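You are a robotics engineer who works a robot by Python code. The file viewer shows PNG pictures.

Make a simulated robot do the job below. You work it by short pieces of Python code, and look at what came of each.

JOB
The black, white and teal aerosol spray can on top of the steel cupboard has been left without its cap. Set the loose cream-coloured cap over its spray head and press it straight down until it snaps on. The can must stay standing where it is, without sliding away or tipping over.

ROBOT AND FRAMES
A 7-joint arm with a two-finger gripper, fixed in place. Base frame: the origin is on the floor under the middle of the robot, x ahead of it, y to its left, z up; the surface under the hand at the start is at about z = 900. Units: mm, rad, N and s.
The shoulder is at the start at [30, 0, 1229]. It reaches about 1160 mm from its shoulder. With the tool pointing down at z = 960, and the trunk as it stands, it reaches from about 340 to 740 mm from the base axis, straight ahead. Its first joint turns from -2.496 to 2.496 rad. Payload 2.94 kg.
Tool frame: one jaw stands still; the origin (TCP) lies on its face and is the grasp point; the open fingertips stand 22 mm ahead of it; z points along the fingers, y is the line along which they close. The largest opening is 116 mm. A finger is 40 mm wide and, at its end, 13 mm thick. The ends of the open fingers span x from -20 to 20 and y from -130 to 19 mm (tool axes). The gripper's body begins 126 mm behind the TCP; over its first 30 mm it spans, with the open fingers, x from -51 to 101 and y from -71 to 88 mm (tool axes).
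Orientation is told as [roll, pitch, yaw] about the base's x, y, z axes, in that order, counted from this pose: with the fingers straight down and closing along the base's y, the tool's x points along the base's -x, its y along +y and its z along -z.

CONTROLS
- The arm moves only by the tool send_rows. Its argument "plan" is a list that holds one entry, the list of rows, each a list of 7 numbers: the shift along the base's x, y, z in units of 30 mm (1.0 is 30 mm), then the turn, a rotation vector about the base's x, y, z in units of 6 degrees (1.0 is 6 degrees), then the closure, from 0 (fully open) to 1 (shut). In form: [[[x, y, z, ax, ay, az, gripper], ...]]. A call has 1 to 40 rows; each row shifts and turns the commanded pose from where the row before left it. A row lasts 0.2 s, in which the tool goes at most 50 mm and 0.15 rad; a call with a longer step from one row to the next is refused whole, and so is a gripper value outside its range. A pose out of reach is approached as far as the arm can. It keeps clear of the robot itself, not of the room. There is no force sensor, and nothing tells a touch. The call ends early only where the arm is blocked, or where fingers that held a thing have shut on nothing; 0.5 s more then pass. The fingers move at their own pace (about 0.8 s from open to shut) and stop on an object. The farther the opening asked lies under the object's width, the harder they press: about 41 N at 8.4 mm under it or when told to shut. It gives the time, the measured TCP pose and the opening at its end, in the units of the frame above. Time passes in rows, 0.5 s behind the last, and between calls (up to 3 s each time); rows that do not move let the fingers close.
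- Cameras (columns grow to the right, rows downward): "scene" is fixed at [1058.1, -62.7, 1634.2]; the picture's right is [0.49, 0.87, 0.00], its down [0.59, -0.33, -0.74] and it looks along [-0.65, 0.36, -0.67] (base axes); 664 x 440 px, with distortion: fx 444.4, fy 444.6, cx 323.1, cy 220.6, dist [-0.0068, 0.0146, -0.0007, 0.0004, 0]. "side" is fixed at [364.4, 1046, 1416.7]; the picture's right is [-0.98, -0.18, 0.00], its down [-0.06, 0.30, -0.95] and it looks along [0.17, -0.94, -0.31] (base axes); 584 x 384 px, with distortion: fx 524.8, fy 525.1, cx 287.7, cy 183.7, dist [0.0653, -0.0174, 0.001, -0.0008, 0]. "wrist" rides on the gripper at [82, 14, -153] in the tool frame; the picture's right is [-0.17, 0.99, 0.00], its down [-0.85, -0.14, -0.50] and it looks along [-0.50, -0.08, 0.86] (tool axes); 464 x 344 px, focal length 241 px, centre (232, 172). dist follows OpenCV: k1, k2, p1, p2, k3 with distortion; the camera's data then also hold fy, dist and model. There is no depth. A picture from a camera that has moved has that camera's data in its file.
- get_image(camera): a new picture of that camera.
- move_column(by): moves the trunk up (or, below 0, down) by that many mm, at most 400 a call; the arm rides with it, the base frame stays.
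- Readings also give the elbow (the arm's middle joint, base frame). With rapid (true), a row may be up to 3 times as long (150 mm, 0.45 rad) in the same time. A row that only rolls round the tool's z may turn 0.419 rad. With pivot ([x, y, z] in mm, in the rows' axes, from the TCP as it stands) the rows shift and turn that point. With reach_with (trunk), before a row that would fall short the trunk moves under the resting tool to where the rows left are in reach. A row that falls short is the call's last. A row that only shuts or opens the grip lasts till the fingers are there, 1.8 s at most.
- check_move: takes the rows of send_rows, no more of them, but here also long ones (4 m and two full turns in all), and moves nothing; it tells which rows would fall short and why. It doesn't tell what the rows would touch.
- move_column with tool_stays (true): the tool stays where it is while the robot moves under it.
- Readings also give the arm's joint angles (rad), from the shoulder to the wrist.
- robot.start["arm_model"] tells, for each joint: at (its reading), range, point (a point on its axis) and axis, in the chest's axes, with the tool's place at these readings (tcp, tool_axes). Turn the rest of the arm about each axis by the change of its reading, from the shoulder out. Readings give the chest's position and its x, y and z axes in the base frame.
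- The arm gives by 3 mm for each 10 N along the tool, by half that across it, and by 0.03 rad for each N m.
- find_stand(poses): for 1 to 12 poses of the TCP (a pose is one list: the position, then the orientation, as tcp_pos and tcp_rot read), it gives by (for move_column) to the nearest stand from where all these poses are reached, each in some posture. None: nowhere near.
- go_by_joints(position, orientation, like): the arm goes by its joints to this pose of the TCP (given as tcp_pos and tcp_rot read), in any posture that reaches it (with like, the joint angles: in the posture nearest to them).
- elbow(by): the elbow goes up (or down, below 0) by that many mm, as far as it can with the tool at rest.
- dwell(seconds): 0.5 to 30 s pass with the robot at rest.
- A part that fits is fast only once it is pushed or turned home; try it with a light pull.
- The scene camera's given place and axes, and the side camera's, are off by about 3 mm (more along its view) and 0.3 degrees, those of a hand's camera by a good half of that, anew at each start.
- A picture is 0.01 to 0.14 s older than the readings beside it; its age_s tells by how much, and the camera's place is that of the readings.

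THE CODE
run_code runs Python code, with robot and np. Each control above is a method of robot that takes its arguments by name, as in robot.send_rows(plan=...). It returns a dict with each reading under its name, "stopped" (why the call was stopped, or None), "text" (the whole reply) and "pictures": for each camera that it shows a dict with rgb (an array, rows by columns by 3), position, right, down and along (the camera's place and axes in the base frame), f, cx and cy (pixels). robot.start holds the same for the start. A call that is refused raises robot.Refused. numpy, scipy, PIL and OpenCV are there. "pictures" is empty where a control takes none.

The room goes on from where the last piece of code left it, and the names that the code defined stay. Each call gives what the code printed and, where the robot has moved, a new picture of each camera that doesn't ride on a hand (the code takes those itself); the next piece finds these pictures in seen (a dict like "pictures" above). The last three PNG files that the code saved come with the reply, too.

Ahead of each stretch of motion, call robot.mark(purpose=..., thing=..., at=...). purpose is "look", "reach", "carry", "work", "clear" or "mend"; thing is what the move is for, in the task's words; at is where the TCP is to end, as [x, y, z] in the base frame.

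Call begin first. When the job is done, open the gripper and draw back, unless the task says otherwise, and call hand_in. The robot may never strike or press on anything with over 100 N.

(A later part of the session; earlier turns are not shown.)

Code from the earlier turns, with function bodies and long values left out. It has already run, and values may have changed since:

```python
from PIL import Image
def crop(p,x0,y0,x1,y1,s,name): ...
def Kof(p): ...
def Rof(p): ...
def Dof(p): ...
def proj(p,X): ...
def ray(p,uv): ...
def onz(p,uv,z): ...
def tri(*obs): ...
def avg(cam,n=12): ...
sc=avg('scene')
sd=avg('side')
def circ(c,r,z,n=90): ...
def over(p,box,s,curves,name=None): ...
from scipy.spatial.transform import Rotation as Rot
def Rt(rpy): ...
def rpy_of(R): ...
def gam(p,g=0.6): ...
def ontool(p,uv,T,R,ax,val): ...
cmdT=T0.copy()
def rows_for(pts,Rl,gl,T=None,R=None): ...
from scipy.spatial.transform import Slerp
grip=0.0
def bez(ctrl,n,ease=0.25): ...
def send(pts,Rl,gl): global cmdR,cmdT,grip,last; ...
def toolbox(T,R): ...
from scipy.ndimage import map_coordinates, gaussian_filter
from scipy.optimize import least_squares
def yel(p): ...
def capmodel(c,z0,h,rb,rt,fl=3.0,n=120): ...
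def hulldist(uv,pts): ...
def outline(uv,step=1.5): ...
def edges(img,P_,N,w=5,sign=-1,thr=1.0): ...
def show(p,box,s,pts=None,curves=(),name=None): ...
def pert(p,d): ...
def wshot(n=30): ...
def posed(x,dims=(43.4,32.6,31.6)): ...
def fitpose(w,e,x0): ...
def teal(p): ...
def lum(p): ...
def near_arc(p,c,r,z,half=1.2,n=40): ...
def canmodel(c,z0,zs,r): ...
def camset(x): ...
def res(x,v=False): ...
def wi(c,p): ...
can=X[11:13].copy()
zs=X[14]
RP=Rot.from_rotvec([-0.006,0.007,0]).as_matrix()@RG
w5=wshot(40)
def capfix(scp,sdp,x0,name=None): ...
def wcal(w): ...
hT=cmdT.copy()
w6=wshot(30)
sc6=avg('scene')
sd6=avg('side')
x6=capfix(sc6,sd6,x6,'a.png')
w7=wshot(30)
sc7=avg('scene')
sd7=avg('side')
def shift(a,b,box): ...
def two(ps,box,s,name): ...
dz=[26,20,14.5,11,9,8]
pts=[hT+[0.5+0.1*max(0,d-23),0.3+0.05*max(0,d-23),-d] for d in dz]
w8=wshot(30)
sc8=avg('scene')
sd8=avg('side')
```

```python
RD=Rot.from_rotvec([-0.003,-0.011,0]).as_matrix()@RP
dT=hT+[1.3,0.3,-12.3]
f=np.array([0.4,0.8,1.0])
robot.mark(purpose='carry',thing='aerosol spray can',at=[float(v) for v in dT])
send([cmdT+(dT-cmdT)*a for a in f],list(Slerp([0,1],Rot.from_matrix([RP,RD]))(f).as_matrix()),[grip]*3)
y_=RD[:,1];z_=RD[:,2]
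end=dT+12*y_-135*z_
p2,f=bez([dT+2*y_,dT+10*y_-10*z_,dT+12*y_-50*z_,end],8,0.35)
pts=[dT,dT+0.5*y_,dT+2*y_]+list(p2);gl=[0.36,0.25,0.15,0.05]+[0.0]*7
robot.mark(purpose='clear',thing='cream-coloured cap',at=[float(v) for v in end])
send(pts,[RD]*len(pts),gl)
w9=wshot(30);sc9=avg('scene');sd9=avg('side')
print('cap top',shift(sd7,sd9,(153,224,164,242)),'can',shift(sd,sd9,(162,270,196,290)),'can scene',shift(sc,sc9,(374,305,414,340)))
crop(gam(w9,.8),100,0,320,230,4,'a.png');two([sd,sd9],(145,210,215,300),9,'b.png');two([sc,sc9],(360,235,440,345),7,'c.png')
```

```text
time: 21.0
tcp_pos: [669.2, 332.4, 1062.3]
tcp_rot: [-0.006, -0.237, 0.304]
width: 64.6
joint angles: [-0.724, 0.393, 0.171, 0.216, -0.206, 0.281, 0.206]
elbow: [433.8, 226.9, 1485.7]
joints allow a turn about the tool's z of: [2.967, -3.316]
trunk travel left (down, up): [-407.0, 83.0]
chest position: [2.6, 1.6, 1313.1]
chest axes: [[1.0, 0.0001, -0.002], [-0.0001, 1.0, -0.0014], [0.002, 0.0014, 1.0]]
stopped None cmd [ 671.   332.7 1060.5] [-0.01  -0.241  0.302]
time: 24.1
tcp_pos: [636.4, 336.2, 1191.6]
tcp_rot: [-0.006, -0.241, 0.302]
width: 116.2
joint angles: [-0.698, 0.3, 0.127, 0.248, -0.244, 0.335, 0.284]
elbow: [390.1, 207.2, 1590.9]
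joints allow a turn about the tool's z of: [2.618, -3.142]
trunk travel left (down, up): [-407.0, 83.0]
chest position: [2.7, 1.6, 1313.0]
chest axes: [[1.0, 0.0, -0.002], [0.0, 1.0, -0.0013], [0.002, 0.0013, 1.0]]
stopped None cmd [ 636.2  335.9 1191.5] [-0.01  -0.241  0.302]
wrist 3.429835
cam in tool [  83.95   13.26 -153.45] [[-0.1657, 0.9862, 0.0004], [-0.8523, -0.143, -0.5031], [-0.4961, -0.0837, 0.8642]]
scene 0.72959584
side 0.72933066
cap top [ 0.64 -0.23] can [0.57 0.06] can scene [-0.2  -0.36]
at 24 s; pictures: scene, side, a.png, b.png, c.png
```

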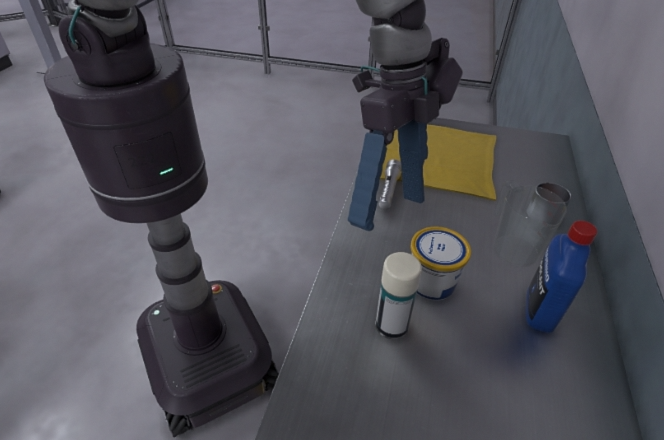

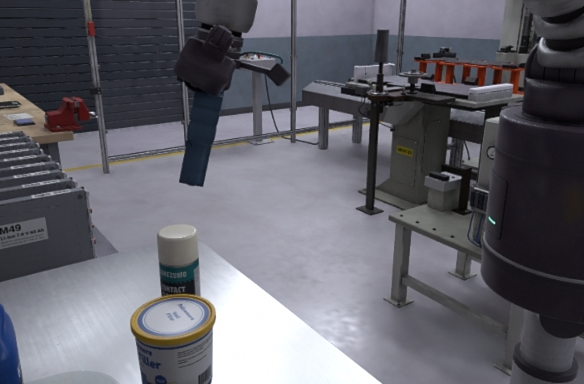

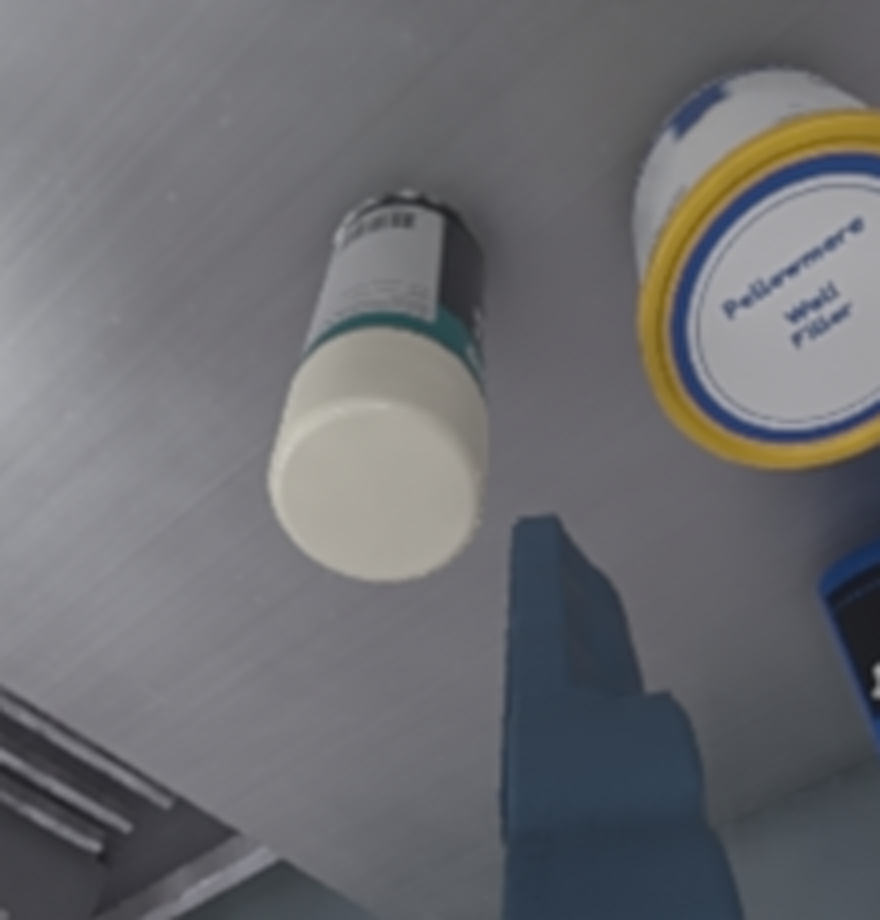

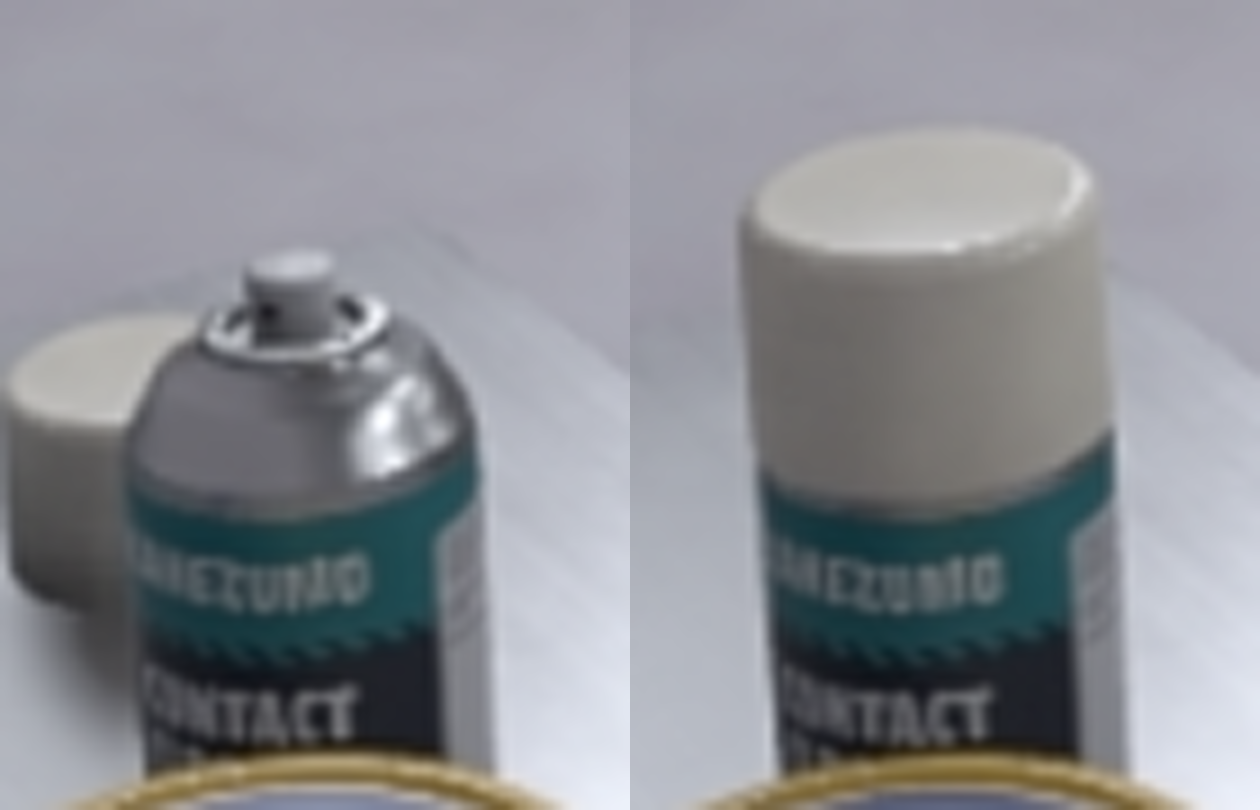

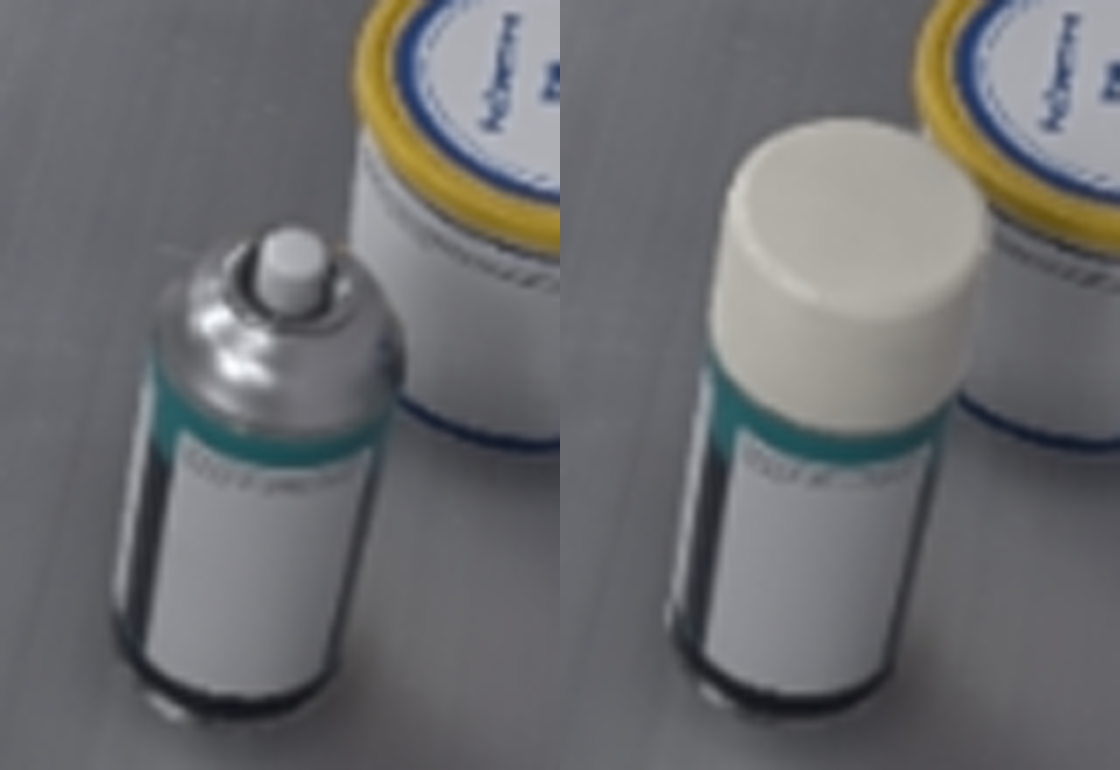

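Request:
hand_in()

```text
Handed in.
```

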